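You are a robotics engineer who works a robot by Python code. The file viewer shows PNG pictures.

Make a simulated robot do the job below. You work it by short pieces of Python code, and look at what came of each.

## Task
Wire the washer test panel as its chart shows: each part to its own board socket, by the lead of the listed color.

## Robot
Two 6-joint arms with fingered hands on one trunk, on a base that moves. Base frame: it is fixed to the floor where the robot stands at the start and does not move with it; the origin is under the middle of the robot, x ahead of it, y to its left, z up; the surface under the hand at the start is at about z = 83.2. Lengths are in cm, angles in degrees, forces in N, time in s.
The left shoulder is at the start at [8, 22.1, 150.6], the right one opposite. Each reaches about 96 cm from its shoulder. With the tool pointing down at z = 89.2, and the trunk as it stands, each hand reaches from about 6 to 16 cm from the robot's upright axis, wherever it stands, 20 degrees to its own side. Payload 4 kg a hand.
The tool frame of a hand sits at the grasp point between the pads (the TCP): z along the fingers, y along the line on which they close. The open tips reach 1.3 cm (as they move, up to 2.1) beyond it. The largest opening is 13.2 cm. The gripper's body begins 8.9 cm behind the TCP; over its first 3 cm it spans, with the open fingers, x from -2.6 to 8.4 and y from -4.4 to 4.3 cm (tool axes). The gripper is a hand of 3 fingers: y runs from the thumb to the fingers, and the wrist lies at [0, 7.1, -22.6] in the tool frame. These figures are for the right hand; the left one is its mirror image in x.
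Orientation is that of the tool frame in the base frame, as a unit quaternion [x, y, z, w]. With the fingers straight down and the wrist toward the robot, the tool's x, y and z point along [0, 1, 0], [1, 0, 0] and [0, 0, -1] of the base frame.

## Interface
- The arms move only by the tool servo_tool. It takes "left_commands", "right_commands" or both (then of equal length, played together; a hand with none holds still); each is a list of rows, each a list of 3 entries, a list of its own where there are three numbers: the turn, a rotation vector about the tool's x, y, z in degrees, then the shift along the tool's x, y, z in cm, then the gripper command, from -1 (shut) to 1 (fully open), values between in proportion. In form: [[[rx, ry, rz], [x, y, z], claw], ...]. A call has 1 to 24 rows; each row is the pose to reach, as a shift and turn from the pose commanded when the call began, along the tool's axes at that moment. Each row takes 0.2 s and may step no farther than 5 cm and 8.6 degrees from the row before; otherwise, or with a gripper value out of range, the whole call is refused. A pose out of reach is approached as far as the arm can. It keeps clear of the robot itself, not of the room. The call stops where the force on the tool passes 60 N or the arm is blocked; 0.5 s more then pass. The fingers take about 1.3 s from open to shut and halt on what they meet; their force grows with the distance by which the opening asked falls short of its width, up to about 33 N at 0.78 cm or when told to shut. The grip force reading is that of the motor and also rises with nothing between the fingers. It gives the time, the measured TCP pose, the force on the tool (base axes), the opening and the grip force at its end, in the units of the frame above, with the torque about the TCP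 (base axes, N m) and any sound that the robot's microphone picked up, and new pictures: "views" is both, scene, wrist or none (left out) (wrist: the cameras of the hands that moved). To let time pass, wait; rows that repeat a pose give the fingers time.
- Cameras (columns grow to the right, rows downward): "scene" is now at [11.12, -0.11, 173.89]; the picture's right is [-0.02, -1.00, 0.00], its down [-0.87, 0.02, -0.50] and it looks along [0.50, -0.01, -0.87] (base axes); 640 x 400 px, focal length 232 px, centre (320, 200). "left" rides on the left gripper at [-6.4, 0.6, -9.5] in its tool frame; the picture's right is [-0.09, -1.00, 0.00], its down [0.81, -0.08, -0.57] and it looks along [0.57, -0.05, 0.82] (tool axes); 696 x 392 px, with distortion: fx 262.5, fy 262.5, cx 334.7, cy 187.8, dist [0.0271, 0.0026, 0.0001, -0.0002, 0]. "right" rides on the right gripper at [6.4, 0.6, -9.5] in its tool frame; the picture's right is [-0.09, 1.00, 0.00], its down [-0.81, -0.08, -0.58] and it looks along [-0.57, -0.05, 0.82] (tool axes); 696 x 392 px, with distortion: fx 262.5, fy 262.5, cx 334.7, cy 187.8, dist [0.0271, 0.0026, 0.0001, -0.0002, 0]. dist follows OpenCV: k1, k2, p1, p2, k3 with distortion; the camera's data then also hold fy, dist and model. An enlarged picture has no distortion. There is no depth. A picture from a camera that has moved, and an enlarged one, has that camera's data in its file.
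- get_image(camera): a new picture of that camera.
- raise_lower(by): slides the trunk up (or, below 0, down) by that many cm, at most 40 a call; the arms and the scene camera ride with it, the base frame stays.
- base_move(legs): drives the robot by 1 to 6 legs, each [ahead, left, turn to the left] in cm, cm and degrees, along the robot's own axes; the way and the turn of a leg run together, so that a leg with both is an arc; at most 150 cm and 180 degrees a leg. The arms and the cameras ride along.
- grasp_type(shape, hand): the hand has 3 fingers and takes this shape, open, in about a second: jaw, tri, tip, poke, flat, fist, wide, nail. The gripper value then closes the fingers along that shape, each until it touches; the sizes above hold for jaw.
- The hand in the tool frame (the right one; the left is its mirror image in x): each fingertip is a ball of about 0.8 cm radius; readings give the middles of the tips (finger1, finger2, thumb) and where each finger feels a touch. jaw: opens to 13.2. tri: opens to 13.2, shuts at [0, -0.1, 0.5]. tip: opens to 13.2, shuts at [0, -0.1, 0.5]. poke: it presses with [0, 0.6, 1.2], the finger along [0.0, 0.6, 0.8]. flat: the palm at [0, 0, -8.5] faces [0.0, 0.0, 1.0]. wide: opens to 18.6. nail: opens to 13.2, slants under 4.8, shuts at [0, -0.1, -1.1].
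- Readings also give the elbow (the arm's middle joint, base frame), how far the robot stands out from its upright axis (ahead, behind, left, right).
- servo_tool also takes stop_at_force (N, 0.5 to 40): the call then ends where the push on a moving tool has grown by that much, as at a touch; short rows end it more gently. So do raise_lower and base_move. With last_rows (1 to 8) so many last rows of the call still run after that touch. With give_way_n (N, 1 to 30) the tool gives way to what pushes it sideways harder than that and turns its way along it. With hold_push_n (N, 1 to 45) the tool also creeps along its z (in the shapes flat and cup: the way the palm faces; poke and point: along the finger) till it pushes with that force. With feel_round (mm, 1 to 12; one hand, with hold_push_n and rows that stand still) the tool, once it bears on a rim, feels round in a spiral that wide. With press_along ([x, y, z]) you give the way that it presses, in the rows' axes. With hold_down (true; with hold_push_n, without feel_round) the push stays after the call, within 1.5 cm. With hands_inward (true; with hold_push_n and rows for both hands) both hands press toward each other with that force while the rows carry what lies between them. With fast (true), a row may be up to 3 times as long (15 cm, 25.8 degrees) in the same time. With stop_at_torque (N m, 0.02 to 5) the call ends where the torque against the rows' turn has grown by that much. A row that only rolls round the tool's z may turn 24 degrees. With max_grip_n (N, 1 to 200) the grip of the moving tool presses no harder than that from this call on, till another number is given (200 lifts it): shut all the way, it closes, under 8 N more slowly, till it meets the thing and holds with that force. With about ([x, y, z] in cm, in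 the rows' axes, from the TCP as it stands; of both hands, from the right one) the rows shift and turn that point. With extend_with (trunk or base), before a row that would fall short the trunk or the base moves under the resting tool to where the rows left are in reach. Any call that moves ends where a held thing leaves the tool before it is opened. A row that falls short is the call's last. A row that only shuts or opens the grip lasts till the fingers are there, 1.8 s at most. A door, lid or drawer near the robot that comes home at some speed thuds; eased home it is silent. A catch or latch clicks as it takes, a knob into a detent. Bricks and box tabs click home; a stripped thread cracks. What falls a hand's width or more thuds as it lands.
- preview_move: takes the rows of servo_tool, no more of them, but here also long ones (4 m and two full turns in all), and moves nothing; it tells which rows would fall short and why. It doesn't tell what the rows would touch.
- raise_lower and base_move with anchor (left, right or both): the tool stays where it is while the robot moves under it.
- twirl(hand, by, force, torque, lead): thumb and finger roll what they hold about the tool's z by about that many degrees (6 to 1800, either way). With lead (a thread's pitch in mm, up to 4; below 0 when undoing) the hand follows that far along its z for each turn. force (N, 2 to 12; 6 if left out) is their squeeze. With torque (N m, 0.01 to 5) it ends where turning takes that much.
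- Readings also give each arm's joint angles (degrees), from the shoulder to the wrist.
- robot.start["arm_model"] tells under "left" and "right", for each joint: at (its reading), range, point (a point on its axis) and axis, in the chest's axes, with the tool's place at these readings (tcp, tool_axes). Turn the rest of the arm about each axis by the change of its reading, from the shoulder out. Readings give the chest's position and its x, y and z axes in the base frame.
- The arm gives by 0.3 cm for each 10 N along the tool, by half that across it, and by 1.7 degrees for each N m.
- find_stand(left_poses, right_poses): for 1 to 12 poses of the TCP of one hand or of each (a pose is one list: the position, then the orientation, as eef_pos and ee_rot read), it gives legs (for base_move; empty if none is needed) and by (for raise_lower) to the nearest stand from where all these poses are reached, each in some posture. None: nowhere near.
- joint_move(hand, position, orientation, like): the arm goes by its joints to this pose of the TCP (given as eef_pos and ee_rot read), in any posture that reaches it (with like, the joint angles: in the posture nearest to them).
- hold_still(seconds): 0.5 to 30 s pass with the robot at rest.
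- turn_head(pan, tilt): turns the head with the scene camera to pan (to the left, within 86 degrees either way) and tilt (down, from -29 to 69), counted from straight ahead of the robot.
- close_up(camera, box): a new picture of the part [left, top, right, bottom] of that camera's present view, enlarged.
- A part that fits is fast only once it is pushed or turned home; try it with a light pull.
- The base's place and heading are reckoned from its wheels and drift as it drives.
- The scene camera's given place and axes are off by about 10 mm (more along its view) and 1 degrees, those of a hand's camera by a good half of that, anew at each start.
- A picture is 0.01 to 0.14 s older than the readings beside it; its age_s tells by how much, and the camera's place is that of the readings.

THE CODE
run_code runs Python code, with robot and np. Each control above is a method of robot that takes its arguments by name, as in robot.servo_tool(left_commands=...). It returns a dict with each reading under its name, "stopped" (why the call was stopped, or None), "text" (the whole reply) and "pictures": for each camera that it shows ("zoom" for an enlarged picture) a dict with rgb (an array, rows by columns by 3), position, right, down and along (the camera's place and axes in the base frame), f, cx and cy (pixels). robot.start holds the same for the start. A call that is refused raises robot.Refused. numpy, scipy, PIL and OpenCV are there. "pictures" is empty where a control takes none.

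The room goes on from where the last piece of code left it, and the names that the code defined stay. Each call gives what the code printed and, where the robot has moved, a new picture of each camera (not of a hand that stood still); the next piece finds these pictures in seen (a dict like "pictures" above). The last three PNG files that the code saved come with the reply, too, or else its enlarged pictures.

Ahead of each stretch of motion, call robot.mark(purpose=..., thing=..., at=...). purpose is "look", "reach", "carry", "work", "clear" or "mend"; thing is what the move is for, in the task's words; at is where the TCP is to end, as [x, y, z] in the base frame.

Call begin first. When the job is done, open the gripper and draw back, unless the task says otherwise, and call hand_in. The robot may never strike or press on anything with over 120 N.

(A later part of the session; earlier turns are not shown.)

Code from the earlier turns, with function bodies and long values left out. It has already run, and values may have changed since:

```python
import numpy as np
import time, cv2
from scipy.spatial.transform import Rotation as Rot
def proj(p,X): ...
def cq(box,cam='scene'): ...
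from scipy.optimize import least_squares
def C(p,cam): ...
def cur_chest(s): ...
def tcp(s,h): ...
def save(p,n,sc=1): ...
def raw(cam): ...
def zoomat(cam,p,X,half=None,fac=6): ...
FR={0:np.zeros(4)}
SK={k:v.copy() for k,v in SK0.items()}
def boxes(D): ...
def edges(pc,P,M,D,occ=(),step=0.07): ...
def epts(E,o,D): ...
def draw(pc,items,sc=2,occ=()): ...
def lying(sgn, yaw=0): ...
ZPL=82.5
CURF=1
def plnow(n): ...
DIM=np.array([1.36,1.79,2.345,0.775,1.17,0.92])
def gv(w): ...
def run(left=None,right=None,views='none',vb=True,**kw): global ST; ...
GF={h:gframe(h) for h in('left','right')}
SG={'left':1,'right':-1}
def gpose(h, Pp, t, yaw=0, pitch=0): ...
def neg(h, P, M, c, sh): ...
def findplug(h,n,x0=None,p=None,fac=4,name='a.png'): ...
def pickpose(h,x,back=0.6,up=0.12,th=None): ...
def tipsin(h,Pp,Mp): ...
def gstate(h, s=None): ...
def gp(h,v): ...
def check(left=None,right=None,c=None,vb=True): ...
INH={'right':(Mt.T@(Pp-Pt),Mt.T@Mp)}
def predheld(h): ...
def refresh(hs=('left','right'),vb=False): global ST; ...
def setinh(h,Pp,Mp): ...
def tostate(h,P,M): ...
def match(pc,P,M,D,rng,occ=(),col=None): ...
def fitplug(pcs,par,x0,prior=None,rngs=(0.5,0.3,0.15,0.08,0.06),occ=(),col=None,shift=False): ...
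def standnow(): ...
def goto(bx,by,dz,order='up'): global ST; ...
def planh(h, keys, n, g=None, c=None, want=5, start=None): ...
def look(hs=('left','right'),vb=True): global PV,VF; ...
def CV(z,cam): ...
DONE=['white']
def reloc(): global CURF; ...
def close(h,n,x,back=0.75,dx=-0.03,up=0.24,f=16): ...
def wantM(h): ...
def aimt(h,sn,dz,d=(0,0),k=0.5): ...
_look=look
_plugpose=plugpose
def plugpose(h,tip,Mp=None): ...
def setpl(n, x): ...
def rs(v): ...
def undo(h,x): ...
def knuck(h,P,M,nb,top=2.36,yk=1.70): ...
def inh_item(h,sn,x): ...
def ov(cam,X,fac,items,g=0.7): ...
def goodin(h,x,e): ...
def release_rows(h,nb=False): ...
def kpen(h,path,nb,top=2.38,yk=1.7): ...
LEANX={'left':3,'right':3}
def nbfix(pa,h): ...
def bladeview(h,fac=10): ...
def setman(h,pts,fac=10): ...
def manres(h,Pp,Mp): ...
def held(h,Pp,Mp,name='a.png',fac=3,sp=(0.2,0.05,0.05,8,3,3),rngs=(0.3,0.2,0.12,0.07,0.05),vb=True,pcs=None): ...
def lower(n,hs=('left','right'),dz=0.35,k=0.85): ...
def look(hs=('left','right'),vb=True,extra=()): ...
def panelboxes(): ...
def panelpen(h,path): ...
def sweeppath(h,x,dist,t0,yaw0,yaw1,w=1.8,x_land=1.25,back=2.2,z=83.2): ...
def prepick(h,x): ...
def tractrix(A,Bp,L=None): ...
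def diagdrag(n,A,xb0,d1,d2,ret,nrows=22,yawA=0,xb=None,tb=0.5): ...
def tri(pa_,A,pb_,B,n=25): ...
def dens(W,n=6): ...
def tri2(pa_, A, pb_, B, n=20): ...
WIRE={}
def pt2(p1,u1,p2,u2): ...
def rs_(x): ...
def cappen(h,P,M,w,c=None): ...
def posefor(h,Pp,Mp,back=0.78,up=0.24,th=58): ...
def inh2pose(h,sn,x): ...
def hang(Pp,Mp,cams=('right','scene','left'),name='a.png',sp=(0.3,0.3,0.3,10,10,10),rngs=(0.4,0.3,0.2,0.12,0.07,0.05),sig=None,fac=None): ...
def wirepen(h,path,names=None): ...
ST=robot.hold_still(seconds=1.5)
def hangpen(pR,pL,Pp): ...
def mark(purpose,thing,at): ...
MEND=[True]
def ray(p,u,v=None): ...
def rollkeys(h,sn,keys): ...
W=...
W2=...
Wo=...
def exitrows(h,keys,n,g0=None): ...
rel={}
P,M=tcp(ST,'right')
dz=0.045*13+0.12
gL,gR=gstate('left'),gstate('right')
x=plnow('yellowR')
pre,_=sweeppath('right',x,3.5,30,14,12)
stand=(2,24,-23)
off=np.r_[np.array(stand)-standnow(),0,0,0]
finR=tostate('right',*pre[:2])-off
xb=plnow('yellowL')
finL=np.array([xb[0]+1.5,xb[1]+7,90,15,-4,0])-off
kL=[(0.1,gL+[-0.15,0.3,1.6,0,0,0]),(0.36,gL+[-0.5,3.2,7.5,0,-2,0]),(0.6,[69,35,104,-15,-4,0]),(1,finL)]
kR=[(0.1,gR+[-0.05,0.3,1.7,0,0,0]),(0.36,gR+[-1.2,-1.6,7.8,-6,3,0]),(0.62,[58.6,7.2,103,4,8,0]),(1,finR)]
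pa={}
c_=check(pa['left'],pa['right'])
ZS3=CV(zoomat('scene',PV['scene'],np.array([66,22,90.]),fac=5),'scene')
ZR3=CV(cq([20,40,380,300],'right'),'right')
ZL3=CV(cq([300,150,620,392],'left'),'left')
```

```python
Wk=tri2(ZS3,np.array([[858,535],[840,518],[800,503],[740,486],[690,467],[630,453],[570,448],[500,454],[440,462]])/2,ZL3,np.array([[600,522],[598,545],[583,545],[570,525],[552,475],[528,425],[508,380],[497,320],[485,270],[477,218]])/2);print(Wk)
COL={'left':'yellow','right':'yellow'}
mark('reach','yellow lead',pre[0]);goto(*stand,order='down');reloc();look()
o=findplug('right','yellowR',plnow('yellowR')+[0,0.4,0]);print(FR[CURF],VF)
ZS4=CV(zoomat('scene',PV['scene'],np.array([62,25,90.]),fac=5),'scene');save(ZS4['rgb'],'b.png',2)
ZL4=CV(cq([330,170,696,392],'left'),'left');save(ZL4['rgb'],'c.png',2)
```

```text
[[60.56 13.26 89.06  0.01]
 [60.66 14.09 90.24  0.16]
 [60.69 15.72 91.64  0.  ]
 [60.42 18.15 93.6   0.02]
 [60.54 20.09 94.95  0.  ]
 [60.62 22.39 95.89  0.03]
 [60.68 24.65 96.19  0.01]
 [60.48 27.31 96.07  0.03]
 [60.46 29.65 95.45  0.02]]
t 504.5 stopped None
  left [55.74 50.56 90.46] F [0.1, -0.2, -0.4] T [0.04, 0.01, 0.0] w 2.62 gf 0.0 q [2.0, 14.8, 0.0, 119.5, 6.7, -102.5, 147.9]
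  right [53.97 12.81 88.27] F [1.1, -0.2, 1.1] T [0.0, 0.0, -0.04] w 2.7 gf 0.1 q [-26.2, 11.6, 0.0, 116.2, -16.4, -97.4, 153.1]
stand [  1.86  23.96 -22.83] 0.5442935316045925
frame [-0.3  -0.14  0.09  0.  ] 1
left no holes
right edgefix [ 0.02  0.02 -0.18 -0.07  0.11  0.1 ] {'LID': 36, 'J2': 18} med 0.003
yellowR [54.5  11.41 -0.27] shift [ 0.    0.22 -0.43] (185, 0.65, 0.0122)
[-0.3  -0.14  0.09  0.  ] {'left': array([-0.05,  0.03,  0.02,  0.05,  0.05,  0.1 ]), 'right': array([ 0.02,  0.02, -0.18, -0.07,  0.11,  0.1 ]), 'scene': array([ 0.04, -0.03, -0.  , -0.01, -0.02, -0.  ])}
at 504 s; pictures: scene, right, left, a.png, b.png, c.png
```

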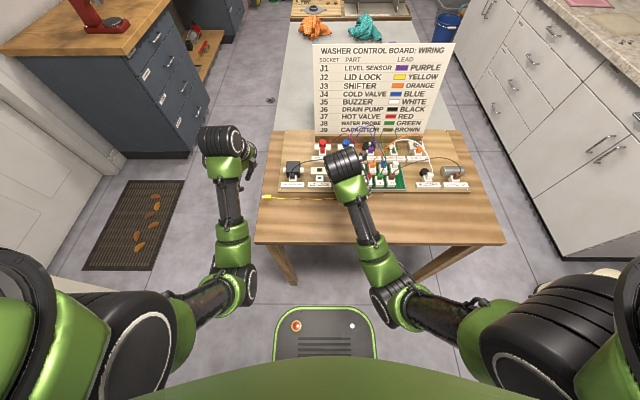

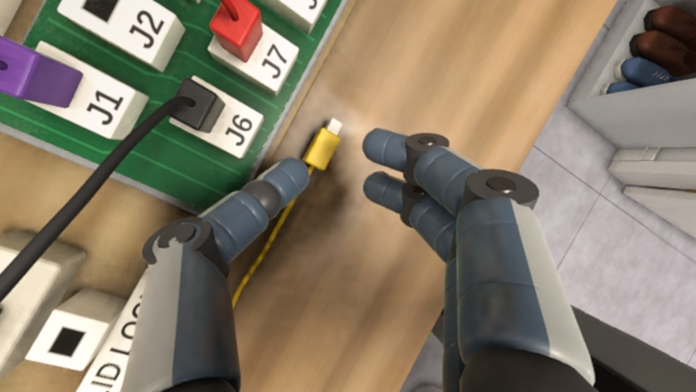

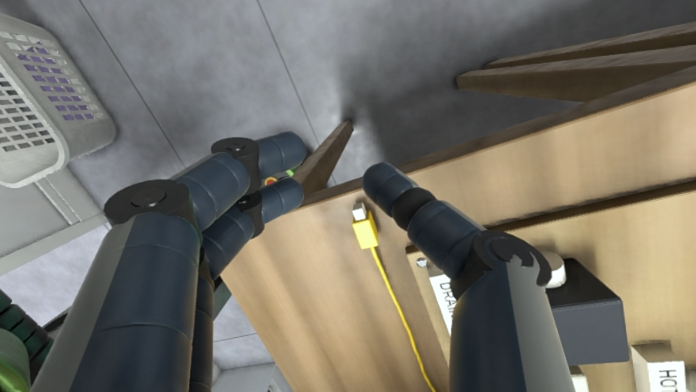

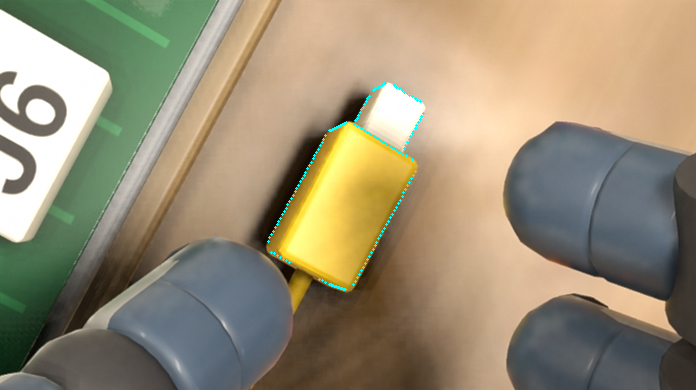

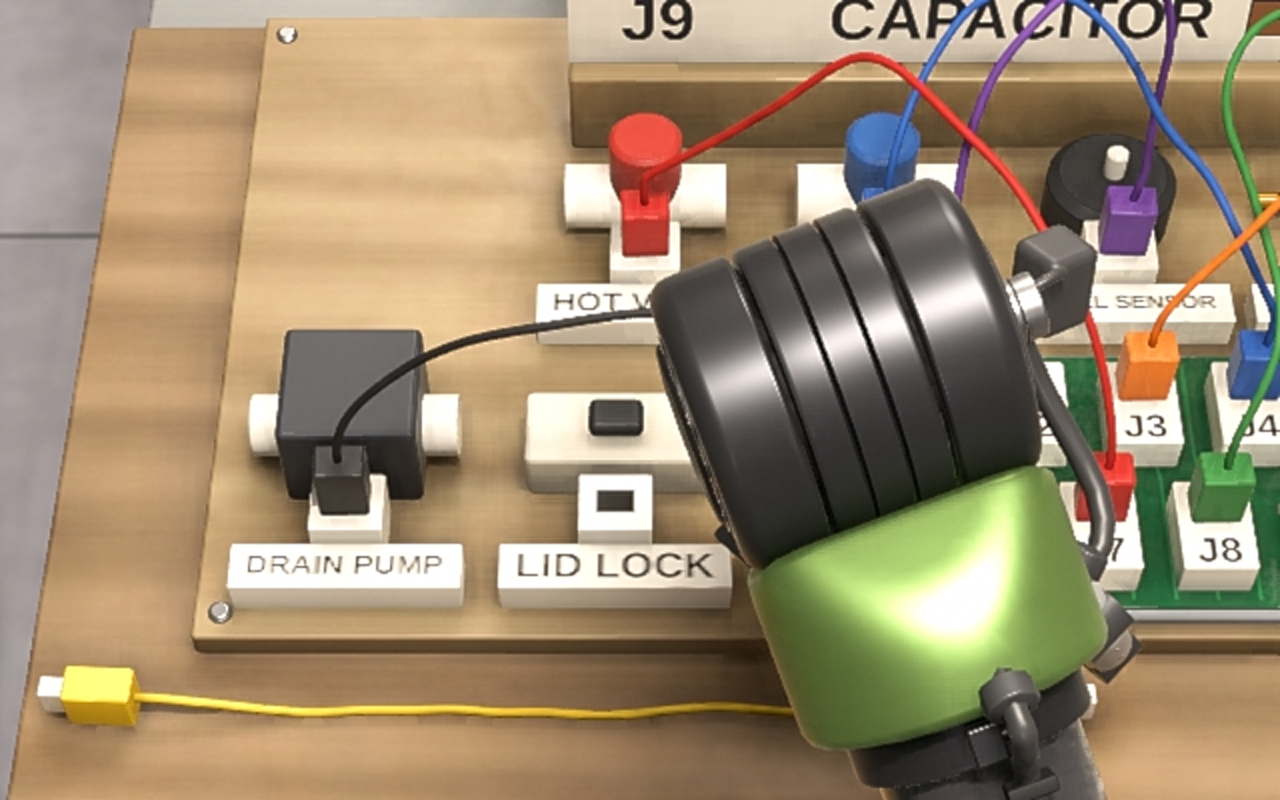

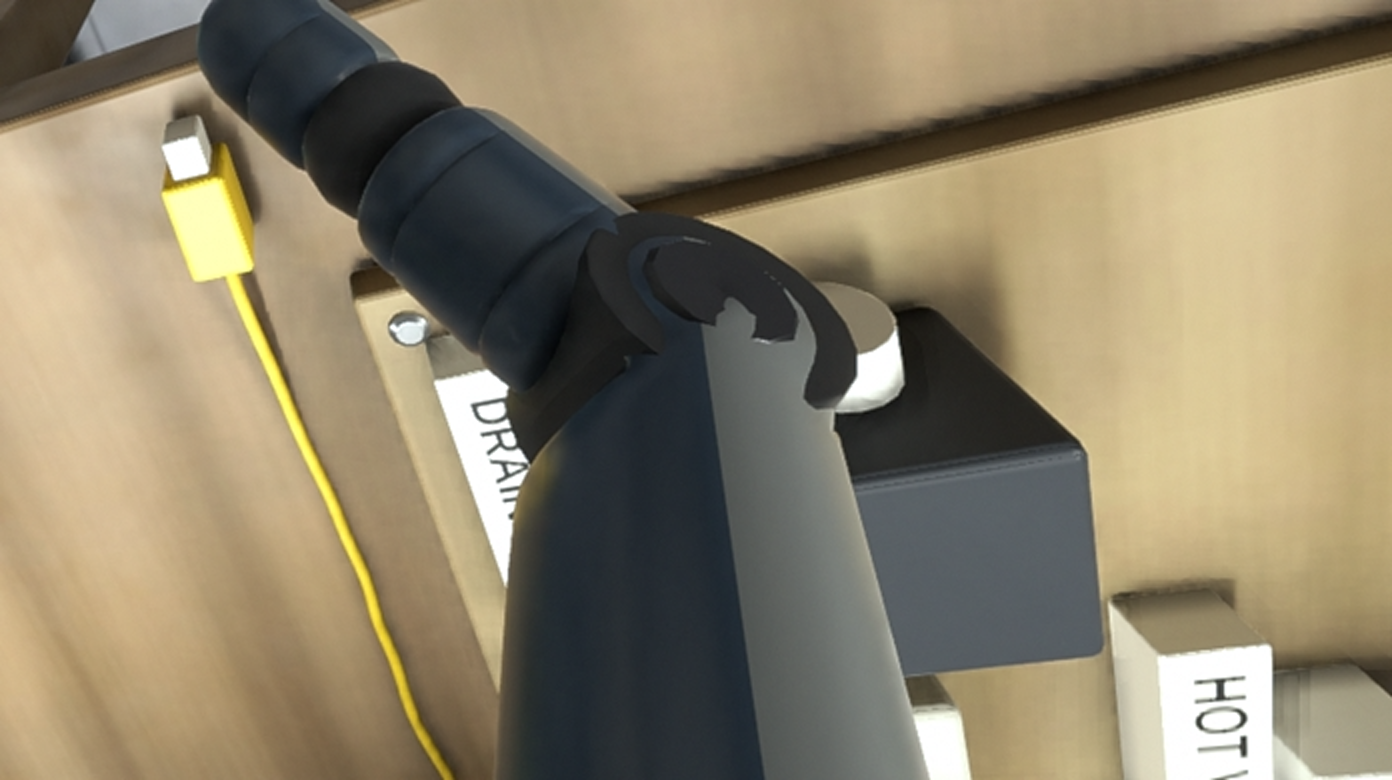

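```python
x0=o[0];h='right'
pre,path=sweeppath('right',x0,3.6,t0=30,yaw0=14,yaw1=12,x_land=1.2)
print(panelpen('right',path));c_=check(right=path);print(c_)
if c_[0]>2 and c_[2] and c_[1]>2:
    mark('work','yellow lead',path[-1][0]);r=run(right=path,stop_at_force=6);refresh(['right'])
    o2=findplug('right','yellowR',x0+[-3.3,0.2,10],fac=3)
    print(tipsin(h,np.r_[o2[0][:2],ZPL],lying(SG[h],o2[0][2])))
```

```text
[(-1.86, 'J6'), (-1.11, 'J6'), (-0.49, 'panel'), (-0.28, 'panel'), (-0.43, 'panel'), (-0.82, 'panel'), (-1.14, 'pcb'), (-1.19, 'panel'), (-1.42, 'panel'), (-1.67, 'panel')]
margins {'left': (12.8, 0, [2.0, 15.0, 0.0, 119.0, 7.0, -102.0, 148.0]), 'right': (13.5, 9, [-41.0, 7.0, 0.0, 102.0, -47.0, -91.0, 158.0])} 
 arms (8.4, 'fore', 'wrist', 9) low {'left': (89.1, 't1', 0), 'right': (82.4, 't1', 3)} step [1.5 5.7]
(12.8, 8.4, np.True_)
t 508.5 stopped None
  right [50.41 13.31 83.92] F [1.1, 0.1, 4.3] T [-0.01, -0.09, 0.01] w 1.75 gf 0.1 q [-41.4, 6.5, 0.0, 103.0, -47.0, -91.3, 158.9]
  > right_touch: [-, -, [-0.55, -2.03, 1.48]]
  > right joints allow a turn about the tool's z of: [10.0, -50.0]
  err right [-0.03 -0.01 -0.11] [ 0.08 -0.41  0.2 ]
yellowR [51.09 11.22  3.61] shift [-0.11 -0.4  -6.13] (123, 0.69, 0.0149)
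[[-1.4   2.29 -0.53]
 [-2.49  0.46 -1.73]
 [ 1.    0.13 -2.34]]
at 508 s; pictures: scene, right, a.png
```

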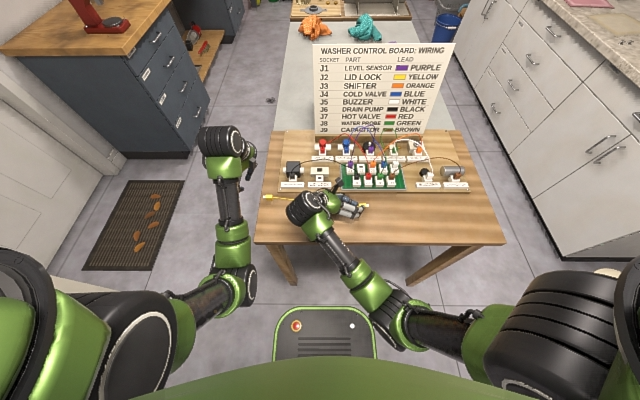

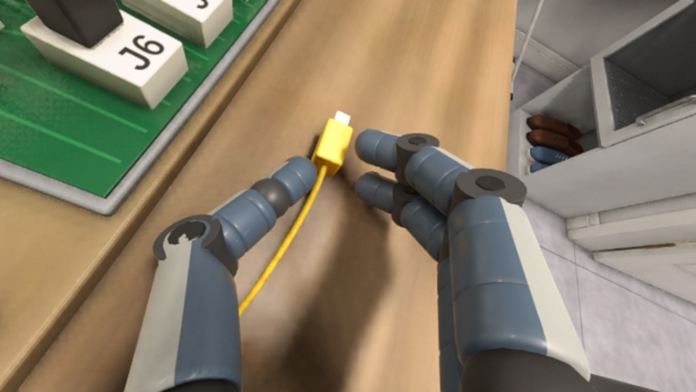

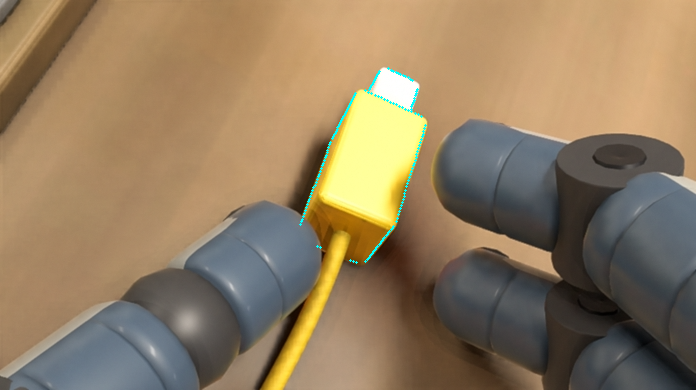

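```python
x1=o2[0];P1,M1=pickpose(h,x1,0.8,0.36);P,M=tcp(ST,h);print(panelpen(h,[(P1,M1,gv(1.8))]))
d=P1-P;rv=Rot.from_matrix(M1@M.T).as_rotvec()
path=[(P+d*np.array(s)+[0,0,u],Rot.from_rotvec(rv*a).as_matrix()@M,gv(1.8)) for s,u,a in(([0.55,0.08,0.6],0.1,0.4),([0.92,0.4,1],0.12,0.8),([1,0.8,1],0.06,1),([1,1,1],0.03,1))]
c_=check(right=path);print(c_,max(panelpen(h,path)))
mark('reach','yellow lead',P1);r=run(right=path,stop_at_force=9);refresh([h])
x2,q=findplug(h,'yellowR',x1,fac=3,name='b.png');print(tipsin(h,np.r_[x2[:2],ZPL],lying(SG[h],x2[2])))
```

```text
[(-0.32, 'panel')]
margins {'left': (13.1, 0, [2.0, 15.0, 0.0, 118.0, 7.0, -102.0, 148.0]), 'right': (9.2, 2, [-38.0, 11.0, 0.0, 97.0, -48.0, -95.0, 163.0])} 
 arms (8.5, 'fore', 'wrist', 0) low {'left': (89.0, 't1', 0), 'right': (82.4, 't1', 3)} step [0.5 3.4]
(9.2, 8.5, np.True_) (-0.34, 'panel')
t 509.9 stopped None
  right [51.18 12.02 84.  ] F [-0.1, 0.5, 0.8] T [0.0, -0.02, 0.01] w 1.69 gf 0.0 q [-38.2, 10.5, 0.0, 98.1, -48.2, -95.0, 162.5]
  > right joints allow a turn about the tool's z of: [10.0, -50.0]
  err right [-0.14 -0.06 -0.06] [-0.24  0.55  0.07]
yellowR [51.08 11.29  0.97] shift [-0.01  0.07 -2.64] (113, 0.99, 0.0044)
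[[-0.79  2.27  0.78]
 [-1.78  0.46 -0.53]
 [ 1.75  0.07 -0.78]]
at 510 s; pictures: scene, right, b.png
```

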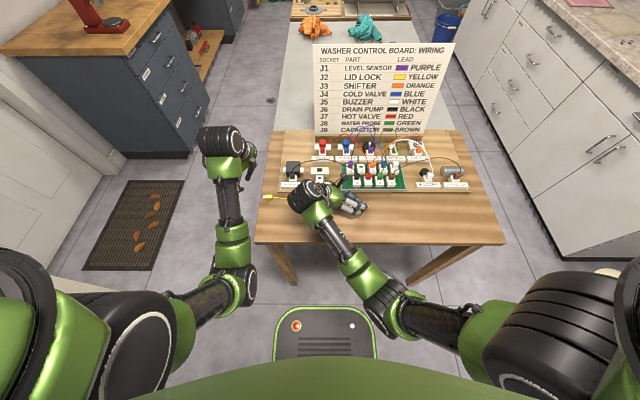

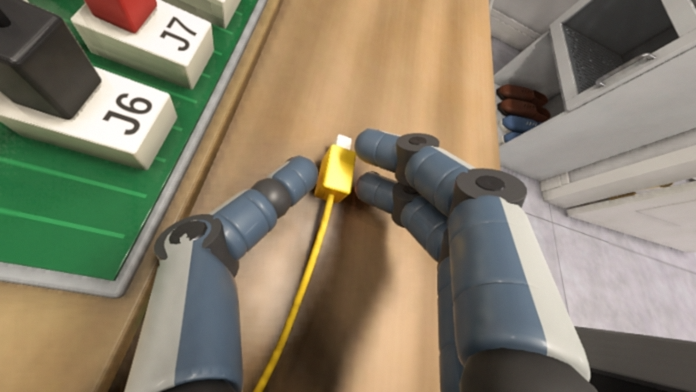

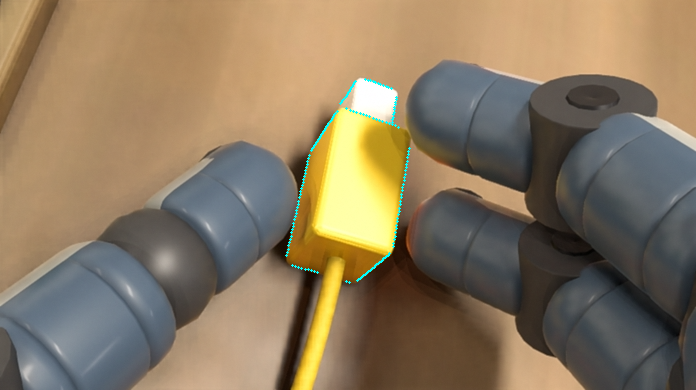

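```python
xc=x2+[0,0,1.2];print(panelpen(h,[(*pickpose(h,xc,0.8,0.27),gv(1.5))]))
r=close('right','yellow',xc,back=0.8,up=0.28,f=16)
oL=findplug('left','yellowL',plnow('yellowL')+[0,0.2,0],fac=5,name='a.png')
xb0=oL[0]
for d1,d2,ret,ya in (((-6.8,0.7),(-10.3,4.8),(1.0,1.8),0),((-7,0.7),(-11,5.5),(1.0,1.8),0)):
    pa,c_,xb=diagdrag('yellow','right',xb0,d1,d2,ret,yawA=ya);print(max(wirepen('left',pa['left'])))
```

```text
[(-0.19, 'panel')]
corr [ 0.05  0.14 -0.02]
t 511.4 stopped None
  right [51.33 12.24 84.04] F [-0.2, 0.0, 2.7] T [-0.02, -0.02, -0.03] w 0.32 gf 11.0 q [-38.2, 11.1, 0.0, 97.2, -48.8, -95.4, 164.1]
  > right_touch: [[0.79, -0.02, 1.18], [-0.9, 0.98, 0.51], [-0.3, -0.32, 0.4]]
  > right joints allow a turn about the tool's z of: [10.0, -50.0]
  err right [0.03 0.09 0.09] [ 0.19 -0.3  -0.07]
held right [-0.13 -0.   -0.   -0.95 -1.61  0.59] (9, 0.33, 0.0304) man 
[[ 0.69  1.91 -0.1 ]
 [-1.43  0.38 -0.83]
 [ 1.26  0.48 -1.06]]
yellowL [54.42 43.64 -1.85] shift [-0.27  0.05  0.28] (167, 0.99, 0.005)
predict [52.27 37.07] -21.258998986600233 end dist 29.66748730468976 max dist 31.690589481247834
margins {'left': (13.1, 0, [2.0, 15.0, 0.0, 118.0, 6.0, -102.0, 148.0]), 'right': (7.4, 6, [-40.0, 2.0, 0.0, 116.0, -44.0, -103.0, 165.0])} 
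 arms (3.4, 'wrist', 'hand', 21) low {'left': (86.2, 't1', 21), 'right': (83.2, 'l1', 0)} step [1.8 6.4]
(7.4, 3.4, np.True_)
panel (-2.79, 'plugDRAIN') (-1.05, 'panel') pick [(-0.86, 'panel')] 22.3 arch (-2.2, 't3', 'black', 15)
(-2.2, 't3', 'black')
predict [51.91 36.24] -21.91955586529713 end dist 29.664217790116975 max dist 31.690589481247834
margins {'left': (13.1, 0, [2.0, 15.0, 0.0, 118.0, 6.0, -102.0, 148.0]), 'right': (6.2, 16, [-7.0, -8.0, 0.0, 141.0, 12.0, -99.0, 163.0])} 
 arms (3.3, 'wrist', 'hand', 21) low {'left': (86.2, 't1', 21), 'right': (83.2, 'l1', 0)} step [2.  6.4]
(6.2, 3.3, np.True_)
panel (-2.97, 'plugDRAIN') (-1.05, 'panel') pick [(-1.25, 'panel')] 21.9 arch (-2.4, 't3', 'black', 15)
(-2.4, 't3', 'black')
at 511 s; pictures: scene, right, c.png, a.png
```

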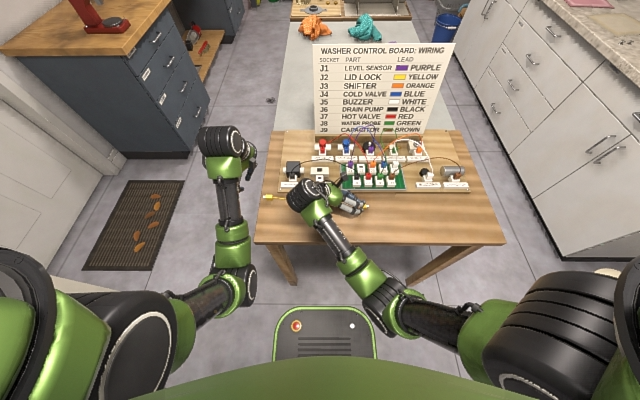

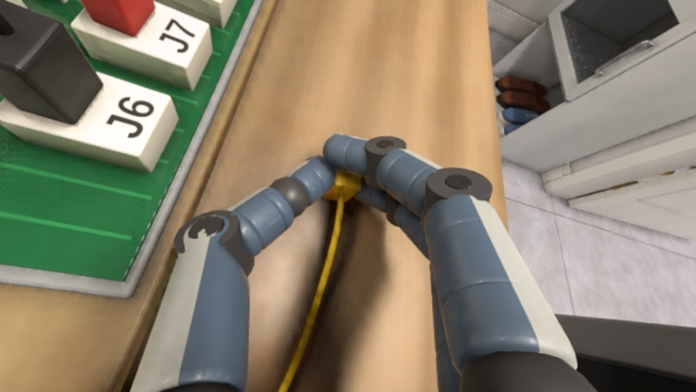

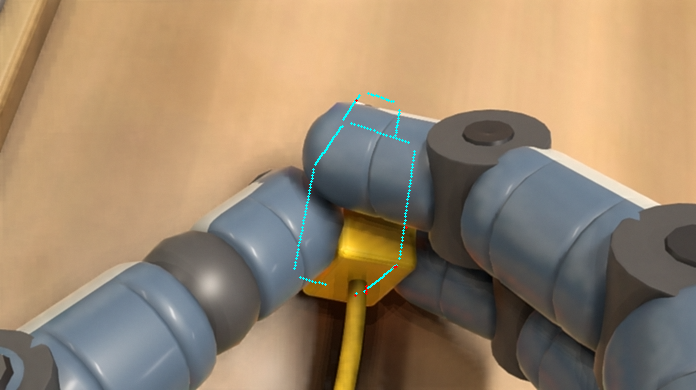

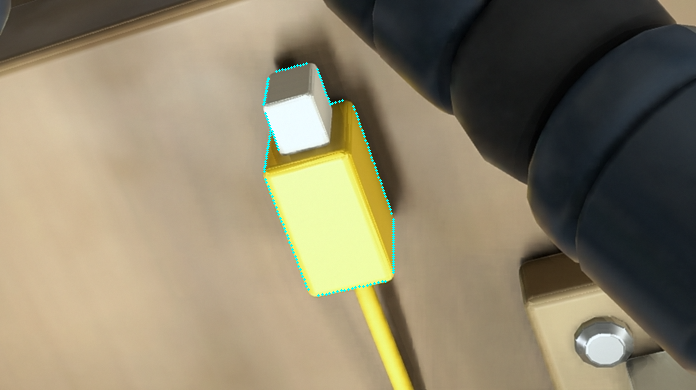

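```python
import inspect
names=[k for k,v in globals().items() if inspect.isfunction(v)]
ims={c:raw(c) for c in ('scene','left','right')}
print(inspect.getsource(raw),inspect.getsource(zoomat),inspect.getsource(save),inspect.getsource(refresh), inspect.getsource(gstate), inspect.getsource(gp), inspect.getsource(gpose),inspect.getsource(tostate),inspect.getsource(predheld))
save(ims['scene']['rgb'],'a.png');save(ims['left']['rgb'],'b.png');save(ims['right']['rgb'],'c.png')
print(ST['text'])
print(INH)
```

```text
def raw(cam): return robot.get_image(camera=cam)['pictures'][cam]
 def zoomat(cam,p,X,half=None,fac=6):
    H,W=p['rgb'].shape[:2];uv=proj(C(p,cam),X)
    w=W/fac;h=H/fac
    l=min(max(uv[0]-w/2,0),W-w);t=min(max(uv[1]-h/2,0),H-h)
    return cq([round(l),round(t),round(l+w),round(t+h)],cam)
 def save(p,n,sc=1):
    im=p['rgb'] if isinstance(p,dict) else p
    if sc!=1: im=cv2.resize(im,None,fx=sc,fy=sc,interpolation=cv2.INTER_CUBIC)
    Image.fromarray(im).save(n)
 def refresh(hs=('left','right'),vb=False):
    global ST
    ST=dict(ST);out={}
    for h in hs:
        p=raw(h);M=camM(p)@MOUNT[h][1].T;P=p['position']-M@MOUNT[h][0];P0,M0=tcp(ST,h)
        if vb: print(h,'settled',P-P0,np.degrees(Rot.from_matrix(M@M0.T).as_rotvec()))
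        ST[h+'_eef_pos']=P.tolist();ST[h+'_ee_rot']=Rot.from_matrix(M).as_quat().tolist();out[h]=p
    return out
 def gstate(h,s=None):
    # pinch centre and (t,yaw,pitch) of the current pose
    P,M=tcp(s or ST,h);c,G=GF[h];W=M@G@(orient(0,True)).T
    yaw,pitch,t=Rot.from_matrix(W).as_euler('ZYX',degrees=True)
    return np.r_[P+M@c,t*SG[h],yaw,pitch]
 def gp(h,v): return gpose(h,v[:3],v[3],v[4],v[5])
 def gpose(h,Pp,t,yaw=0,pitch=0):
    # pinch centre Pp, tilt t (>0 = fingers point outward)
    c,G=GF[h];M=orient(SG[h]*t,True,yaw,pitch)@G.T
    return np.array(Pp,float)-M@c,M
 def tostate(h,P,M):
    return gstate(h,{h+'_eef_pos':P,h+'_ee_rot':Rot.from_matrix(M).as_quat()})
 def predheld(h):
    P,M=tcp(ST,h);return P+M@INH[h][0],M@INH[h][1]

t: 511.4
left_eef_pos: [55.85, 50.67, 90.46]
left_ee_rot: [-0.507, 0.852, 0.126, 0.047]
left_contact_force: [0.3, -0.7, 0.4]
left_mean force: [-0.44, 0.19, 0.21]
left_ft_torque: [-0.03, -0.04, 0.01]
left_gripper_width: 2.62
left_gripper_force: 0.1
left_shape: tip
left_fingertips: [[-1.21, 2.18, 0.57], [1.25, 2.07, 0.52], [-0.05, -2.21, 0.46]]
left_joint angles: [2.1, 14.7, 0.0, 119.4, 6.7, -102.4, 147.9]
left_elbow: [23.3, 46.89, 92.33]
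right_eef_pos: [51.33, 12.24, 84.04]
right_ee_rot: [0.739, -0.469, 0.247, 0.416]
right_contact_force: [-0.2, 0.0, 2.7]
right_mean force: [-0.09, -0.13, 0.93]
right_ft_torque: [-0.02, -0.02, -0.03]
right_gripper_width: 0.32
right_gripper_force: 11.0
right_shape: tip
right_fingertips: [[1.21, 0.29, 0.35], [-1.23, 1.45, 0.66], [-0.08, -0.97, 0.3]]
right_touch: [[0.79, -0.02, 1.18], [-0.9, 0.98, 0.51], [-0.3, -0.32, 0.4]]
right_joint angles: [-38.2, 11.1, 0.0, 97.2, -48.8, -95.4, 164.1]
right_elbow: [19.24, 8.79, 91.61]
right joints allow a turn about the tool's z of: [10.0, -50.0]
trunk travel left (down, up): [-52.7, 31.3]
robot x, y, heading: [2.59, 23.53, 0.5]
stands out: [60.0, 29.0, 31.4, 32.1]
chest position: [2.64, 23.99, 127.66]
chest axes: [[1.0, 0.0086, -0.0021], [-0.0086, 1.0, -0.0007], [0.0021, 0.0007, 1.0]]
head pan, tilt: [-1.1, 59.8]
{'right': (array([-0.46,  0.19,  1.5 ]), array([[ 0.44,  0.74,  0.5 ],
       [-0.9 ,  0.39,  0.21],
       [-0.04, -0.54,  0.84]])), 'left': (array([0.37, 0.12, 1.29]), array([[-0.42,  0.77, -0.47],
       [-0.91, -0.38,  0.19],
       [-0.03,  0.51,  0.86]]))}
at 511 s; pictures: a.png, b.png, c.png
```

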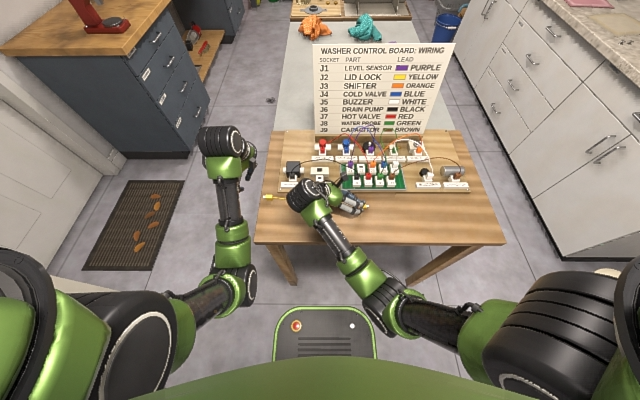

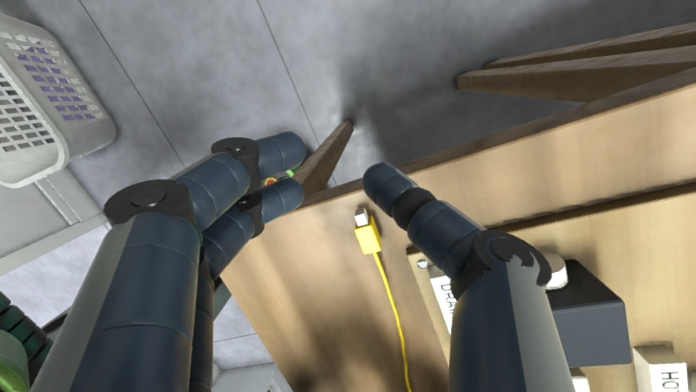

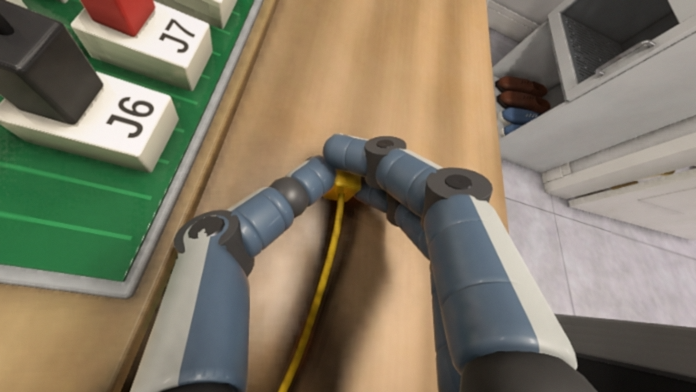

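```python
print(GF,DIM,ZPL)
z=zoomat('right',raw('right'),np.r_[51.1,11.3,ZPL],fac=4);save(z,'a.png')
z2=zoomat('scene',raw('scene'),np.r_[51.1,11.3,ZPL],fac=12);save(z2,'b.png')
P,M=tcp(ST,'right')
for t in ST['right_fingertips']: print(P+M@np.array(t))
for t in ST['right_touch']: print('touch',P+M@np.array(t))
```

```text
{'left': (array([0.61, 0.  , 0.42]), array([[ 0.91,  0.42, -0.03],
       [-0.42,  0.9 , -0.05],
       [-0.  ,  0.06,  1.  ]])), 'right': (array([-0.61,  0.  ,  0.42]), array([[ 0.91, -0.42,  0.03],
       [ 0.42,  0.9 , -0.05],
       [ 0.  ,  0.06,  1.  ]]))} [1.36 1.79 2.35 0.78 1.17 0.92] 82.99382755267906
[51.61 11.43 84.92]
[49.49 12.11 83.35]
[52.18 12.37 83.48]
touch [51.68 11.   84.04]
touch [50.06 12.18 83.5 ]
touch [51.5  12.25 83.51]
at 511 s; pictures: a.png, b.png
```

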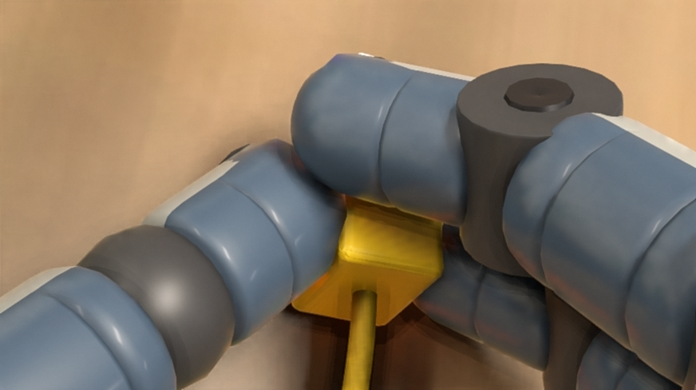

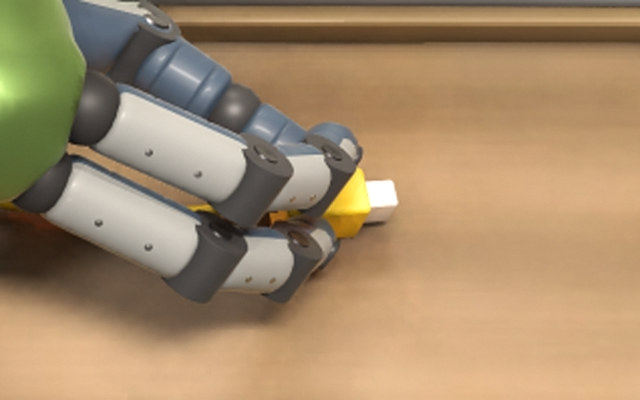

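```python
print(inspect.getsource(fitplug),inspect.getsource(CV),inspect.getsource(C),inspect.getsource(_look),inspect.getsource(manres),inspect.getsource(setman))
h='right'
Pp0=np.array([50.85,11.5,ZPL]);Mp0=lying(SG[h],1)
pcs=[C(zoomat(h,raw(h),Pp0+Mp0[:,2]*0.3,fac=3),h)]
Pp,Mp,q=held(h,Pp0,Mp0,name='a.png',sp=(0.2,0.1,0.15,6,3,4))
print(Pp,np.degrees(Rot.from_matrix(Mp@lying(SG[h],0).T).as_rotvec()));print(tipsin(h,Pp,Mp))
```

```text
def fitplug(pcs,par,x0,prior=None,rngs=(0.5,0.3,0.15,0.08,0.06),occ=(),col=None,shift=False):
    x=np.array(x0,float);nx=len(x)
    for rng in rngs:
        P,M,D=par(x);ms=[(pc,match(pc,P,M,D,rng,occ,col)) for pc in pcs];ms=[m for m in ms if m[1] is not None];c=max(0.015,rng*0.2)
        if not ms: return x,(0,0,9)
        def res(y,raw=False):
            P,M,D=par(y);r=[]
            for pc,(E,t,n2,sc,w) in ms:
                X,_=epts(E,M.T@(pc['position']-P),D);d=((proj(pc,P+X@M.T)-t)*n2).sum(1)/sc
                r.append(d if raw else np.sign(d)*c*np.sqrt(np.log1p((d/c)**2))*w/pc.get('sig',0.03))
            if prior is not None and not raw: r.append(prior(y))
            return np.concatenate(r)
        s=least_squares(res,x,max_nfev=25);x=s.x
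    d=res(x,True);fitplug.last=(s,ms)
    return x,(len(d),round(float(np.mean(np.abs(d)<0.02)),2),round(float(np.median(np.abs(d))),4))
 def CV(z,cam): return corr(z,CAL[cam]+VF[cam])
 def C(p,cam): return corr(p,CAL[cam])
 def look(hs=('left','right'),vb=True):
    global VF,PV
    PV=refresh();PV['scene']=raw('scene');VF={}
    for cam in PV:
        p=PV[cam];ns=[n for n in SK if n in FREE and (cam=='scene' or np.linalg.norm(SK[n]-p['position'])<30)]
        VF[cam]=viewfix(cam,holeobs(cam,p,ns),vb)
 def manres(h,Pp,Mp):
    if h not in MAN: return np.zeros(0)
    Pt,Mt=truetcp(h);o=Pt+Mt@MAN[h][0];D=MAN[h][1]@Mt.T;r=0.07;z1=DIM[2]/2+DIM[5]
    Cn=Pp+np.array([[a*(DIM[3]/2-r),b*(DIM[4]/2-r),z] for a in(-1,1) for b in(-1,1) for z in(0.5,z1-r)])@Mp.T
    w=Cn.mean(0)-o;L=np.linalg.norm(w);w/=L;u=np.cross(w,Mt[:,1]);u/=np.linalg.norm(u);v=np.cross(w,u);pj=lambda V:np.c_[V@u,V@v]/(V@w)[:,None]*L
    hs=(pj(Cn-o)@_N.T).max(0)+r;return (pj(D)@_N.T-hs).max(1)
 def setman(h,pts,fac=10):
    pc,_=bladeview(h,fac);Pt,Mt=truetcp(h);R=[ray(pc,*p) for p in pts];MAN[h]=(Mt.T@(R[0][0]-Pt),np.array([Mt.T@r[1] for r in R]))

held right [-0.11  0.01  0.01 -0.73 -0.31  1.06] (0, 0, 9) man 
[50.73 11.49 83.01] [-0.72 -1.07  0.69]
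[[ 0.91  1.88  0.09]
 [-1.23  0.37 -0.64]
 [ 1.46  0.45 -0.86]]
at 511 s; pictures: a.png
```

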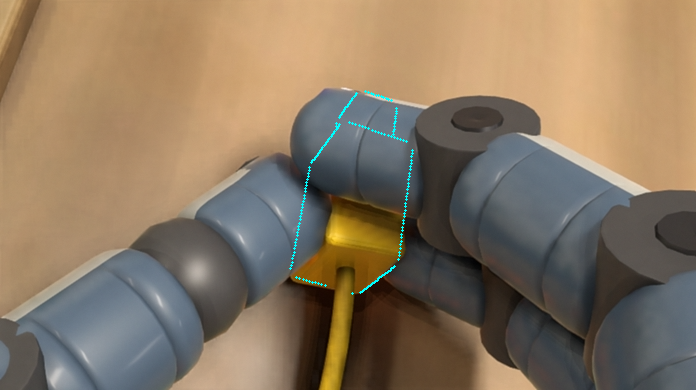

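```python
zr=zoomat('right',raw('right'),np.r_[50.8,12.4,ZPL],fac=8);zs=zoomat('scene',raw('scene'),np.r_[50.8,10.3,ZPL],fac=24)
pr=C(zr,'right');ps=C(zs,'scene')
it=(np.array([50.78,11.45,ZPL]),lying(SG['right'],1),DIM)
def g(p,e=0.7):
    p=dict(p);p['rgb']=(255*(p['rgb']/255.)**e).astype(np.uint8);return p
save(np.concatenate([g(pr)['rgb'],draw(g(pr),[it],1,())],1),'a.png');save(np.concatenate([ps['rgb'],draw(ps,[it],1,())],1),'b.png')
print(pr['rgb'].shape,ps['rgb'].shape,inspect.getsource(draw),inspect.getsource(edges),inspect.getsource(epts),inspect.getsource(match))
```

```text
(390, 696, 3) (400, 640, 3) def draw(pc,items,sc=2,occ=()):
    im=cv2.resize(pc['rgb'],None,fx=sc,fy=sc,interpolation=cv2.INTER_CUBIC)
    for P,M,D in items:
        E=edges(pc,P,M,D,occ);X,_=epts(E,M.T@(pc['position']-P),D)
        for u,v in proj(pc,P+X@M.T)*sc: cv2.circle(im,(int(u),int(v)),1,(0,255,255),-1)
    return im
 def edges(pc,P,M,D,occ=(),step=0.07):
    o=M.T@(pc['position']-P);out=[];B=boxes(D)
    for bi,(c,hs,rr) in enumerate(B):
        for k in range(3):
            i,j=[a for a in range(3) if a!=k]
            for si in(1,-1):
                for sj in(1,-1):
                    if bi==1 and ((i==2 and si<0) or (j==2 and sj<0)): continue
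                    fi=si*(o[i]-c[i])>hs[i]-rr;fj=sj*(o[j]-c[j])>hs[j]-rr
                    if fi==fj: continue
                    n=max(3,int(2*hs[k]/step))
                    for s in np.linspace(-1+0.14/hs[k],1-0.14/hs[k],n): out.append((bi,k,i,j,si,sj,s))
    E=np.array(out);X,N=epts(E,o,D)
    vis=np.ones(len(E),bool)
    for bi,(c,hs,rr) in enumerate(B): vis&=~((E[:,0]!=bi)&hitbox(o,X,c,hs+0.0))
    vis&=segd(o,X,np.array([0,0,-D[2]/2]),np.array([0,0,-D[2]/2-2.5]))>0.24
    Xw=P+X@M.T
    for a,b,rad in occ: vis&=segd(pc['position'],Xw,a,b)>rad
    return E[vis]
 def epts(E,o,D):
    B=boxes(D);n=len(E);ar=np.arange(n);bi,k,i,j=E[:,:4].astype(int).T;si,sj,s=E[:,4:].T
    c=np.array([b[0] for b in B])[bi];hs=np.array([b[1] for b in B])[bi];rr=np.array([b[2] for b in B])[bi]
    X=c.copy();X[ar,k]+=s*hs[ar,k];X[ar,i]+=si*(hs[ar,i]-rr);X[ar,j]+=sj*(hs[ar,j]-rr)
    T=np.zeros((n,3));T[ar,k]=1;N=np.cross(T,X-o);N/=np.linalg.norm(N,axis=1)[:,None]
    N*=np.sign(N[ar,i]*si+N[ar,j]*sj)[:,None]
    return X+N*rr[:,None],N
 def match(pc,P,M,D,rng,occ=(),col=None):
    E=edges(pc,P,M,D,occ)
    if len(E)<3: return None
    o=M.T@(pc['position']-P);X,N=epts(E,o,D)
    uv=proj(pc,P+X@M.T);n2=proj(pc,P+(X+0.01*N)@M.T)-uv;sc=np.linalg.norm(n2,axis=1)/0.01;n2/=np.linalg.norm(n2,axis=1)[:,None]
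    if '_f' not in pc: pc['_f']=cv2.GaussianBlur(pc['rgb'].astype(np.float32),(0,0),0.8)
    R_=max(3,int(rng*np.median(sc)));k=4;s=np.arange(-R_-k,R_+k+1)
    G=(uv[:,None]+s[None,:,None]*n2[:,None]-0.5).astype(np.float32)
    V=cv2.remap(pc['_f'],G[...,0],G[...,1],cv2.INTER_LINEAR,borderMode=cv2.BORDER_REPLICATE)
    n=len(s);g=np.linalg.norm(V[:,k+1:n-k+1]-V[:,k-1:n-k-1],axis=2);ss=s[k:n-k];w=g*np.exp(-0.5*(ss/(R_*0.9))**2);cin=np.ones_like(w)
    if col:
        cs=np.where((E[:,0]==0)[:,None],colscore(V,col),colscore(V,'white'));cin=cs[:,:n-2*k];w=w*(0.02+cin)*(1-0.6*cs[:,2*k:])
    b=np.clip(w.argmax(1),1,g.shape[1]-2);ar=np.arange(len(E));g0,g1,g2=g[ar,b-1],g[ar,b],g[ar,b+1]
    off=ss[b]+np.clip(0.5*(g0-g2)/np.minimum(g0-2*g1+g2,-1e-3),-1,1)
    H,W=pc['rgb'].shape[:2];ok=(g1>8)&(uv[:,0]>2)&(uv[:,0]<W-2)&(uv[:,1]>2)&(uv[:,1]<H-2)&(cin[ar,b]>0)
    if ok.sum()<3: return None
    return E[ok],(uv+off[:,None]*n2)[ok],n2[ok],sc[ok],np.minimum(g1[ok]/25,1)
at 511 s; pictures: a.png, b.png
```

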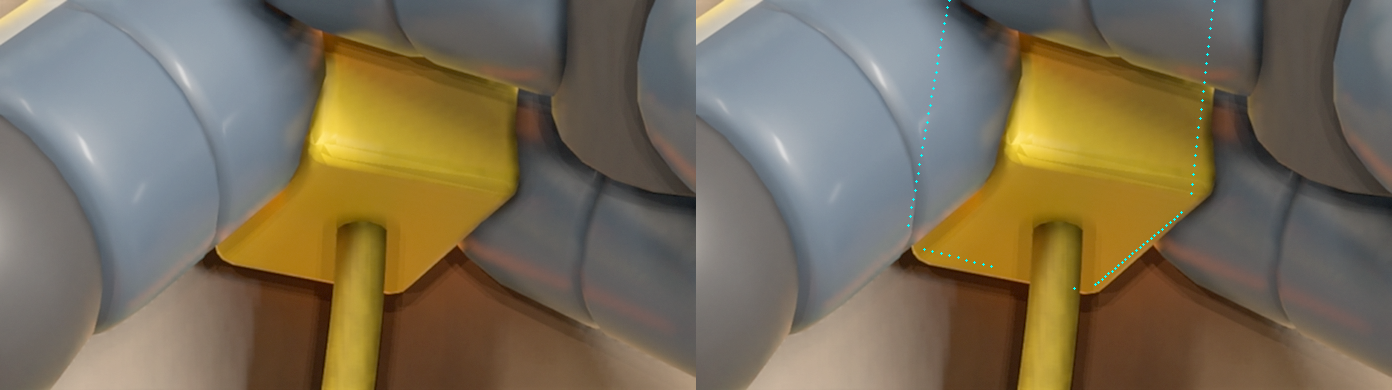

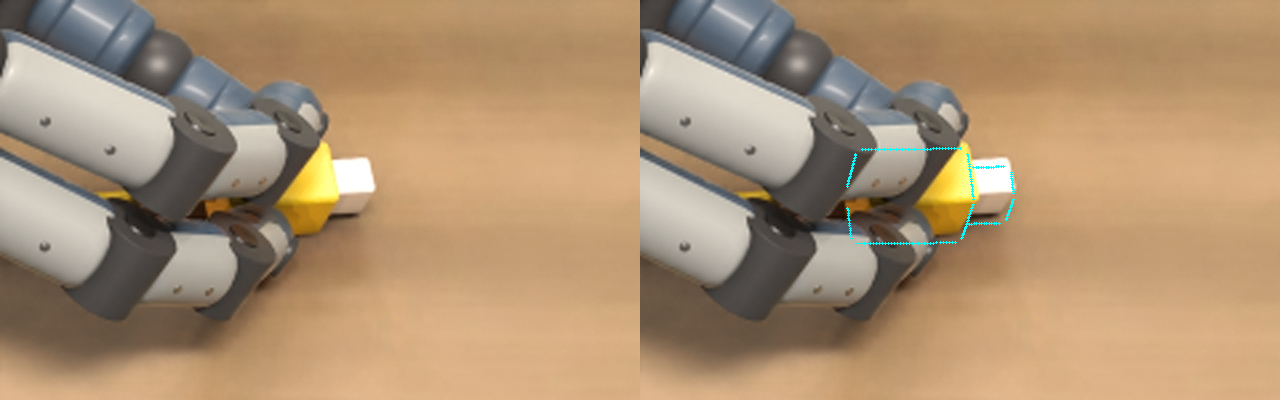

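```python
from scipy.spatial import ConvexHull
def sil(pc,P,M,pts,bi=0):
    c,hs,rr=boxes(DIM)[bi];X=P+(np.array([[a,b,d] for a in(-1,1) for b in(-1,1) for d in(-1,1)])*(hs-rr)+c)@M.T
    uv=proj(pc,X);sc=pc['f']/((X-pc['position'])@pc['along']);a=np.linspace(0,2*np.pi,180,endpoint=False);N=np.c_[np.cos(a),np.sin(a)]
    h_=(uv@N.T+(rr*sc)[:,None]).max(0);return ((np.array(pts,float)@N.T-h_).max(1))/sc.mean()
A=[(240,266),(300,279),(385,294),(420,280),(460,243),(500,207),(517,170),(518,100),(217,248)]
Bs=[(325,143),(335,190),(332,218),(315,233),(298,235)];Bb=[(345,158),(368,158),(374,185),(368,208),(345,214)]
P0=np.array([50.72,11.55,ZPL]);M0=lying(SG['right'],2)
def par_(x): return P0+x[:3],Rot.from_rotvec(np.radians(x[3:6])).as_matrix()@M0
def res_(x):
    P,M=par_(x);return np.r_[sil(pr,P,M,A)/0.015,sil(ps,P+[x[6],x[7],0],M,Bs)/0.03,sil(ps,P+[x[6],x[7],0],M,Bb,1)/0.03,x[:3]/[0.3,0.3,0.08],x[3:6]/[2,4,5],x[6:]/0.2]
s=least_squares(res_,np.zeros(8));print(s.x,res_(s.x).round(1));Pp,Mp=par_(s.x)
print(Pp,tipsin('right',Pp,Mp));setinh('right',Pp,Mp);print(INH['right'])
save(np.concatenate([draw(g(pr),[(Pp,Mp,DIM)],1,()),cv2.resize(draw(ps,[(Pp+[s.x[6],s.x[7],0],Mp,DIM)],1,()),(624,390))],1),'a.png')
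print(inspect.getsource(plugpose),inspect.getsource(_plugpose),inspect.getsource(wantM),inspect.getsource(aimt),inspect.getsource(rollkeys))
for lx in (8,10,12,14,16):
    LEANX['right']=lx
    P,M=plugpose('right',SK['J2']+[0,0,-0.38]);print(lx,tostate('right',P,M),knuck('right',P,M,'J3'),knuck('right',P,M,'J3',yk=1.5))
LEANX['right']=9.5
```

```text
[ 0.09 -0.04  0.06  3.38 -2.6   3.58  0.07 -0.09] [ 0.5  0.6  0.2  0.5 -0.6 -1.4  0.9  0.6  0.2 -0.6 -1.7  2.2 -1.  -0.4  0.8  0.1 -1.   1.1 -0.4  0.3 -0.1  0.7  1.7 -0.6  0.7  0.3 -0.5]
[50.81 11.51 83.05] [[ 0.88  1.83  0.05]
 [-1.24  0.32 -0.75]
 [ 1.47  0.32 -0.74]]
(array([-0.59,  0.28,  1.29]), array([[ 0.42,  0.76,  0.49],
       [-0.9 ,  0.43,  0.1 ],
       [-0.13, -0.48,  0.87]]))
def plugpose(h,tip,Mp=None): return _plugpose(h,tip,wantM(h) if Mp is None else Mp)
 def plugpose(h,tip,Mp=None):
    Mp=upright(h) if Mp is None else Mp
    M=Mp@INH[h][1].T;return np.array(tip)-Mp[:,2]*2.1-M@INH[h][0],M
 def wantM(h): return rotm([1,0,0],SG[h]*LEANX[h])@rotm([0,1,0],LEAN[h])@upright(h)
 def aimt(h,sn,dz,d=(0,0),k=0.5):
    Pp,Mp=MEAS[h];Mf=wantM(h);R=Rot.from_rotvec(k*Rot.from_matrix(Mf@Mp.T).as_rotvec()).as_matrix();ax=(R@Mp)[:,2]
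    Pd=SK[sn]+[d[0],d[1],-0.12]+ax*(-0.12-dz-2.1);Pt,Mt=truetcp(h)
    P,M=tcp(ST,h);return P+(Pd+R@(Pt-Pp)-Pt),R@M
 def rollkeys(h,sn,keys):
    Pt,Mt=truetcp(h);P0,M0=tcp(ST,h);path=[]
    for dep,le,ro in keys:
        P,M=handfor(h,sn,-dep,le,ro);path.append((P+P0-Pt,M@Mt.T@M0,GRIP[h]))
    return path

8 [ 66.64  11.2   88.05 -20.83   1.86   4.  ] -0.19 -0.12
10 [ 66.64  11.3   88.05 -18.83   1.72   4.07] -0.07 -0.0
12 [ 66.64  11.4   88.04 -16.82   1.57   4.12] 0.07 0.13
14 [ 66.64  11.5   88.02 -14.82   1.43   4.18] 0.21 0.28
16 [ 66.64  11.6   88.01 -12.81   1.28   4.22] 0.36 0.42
at 511 s; pictures: a.png
```

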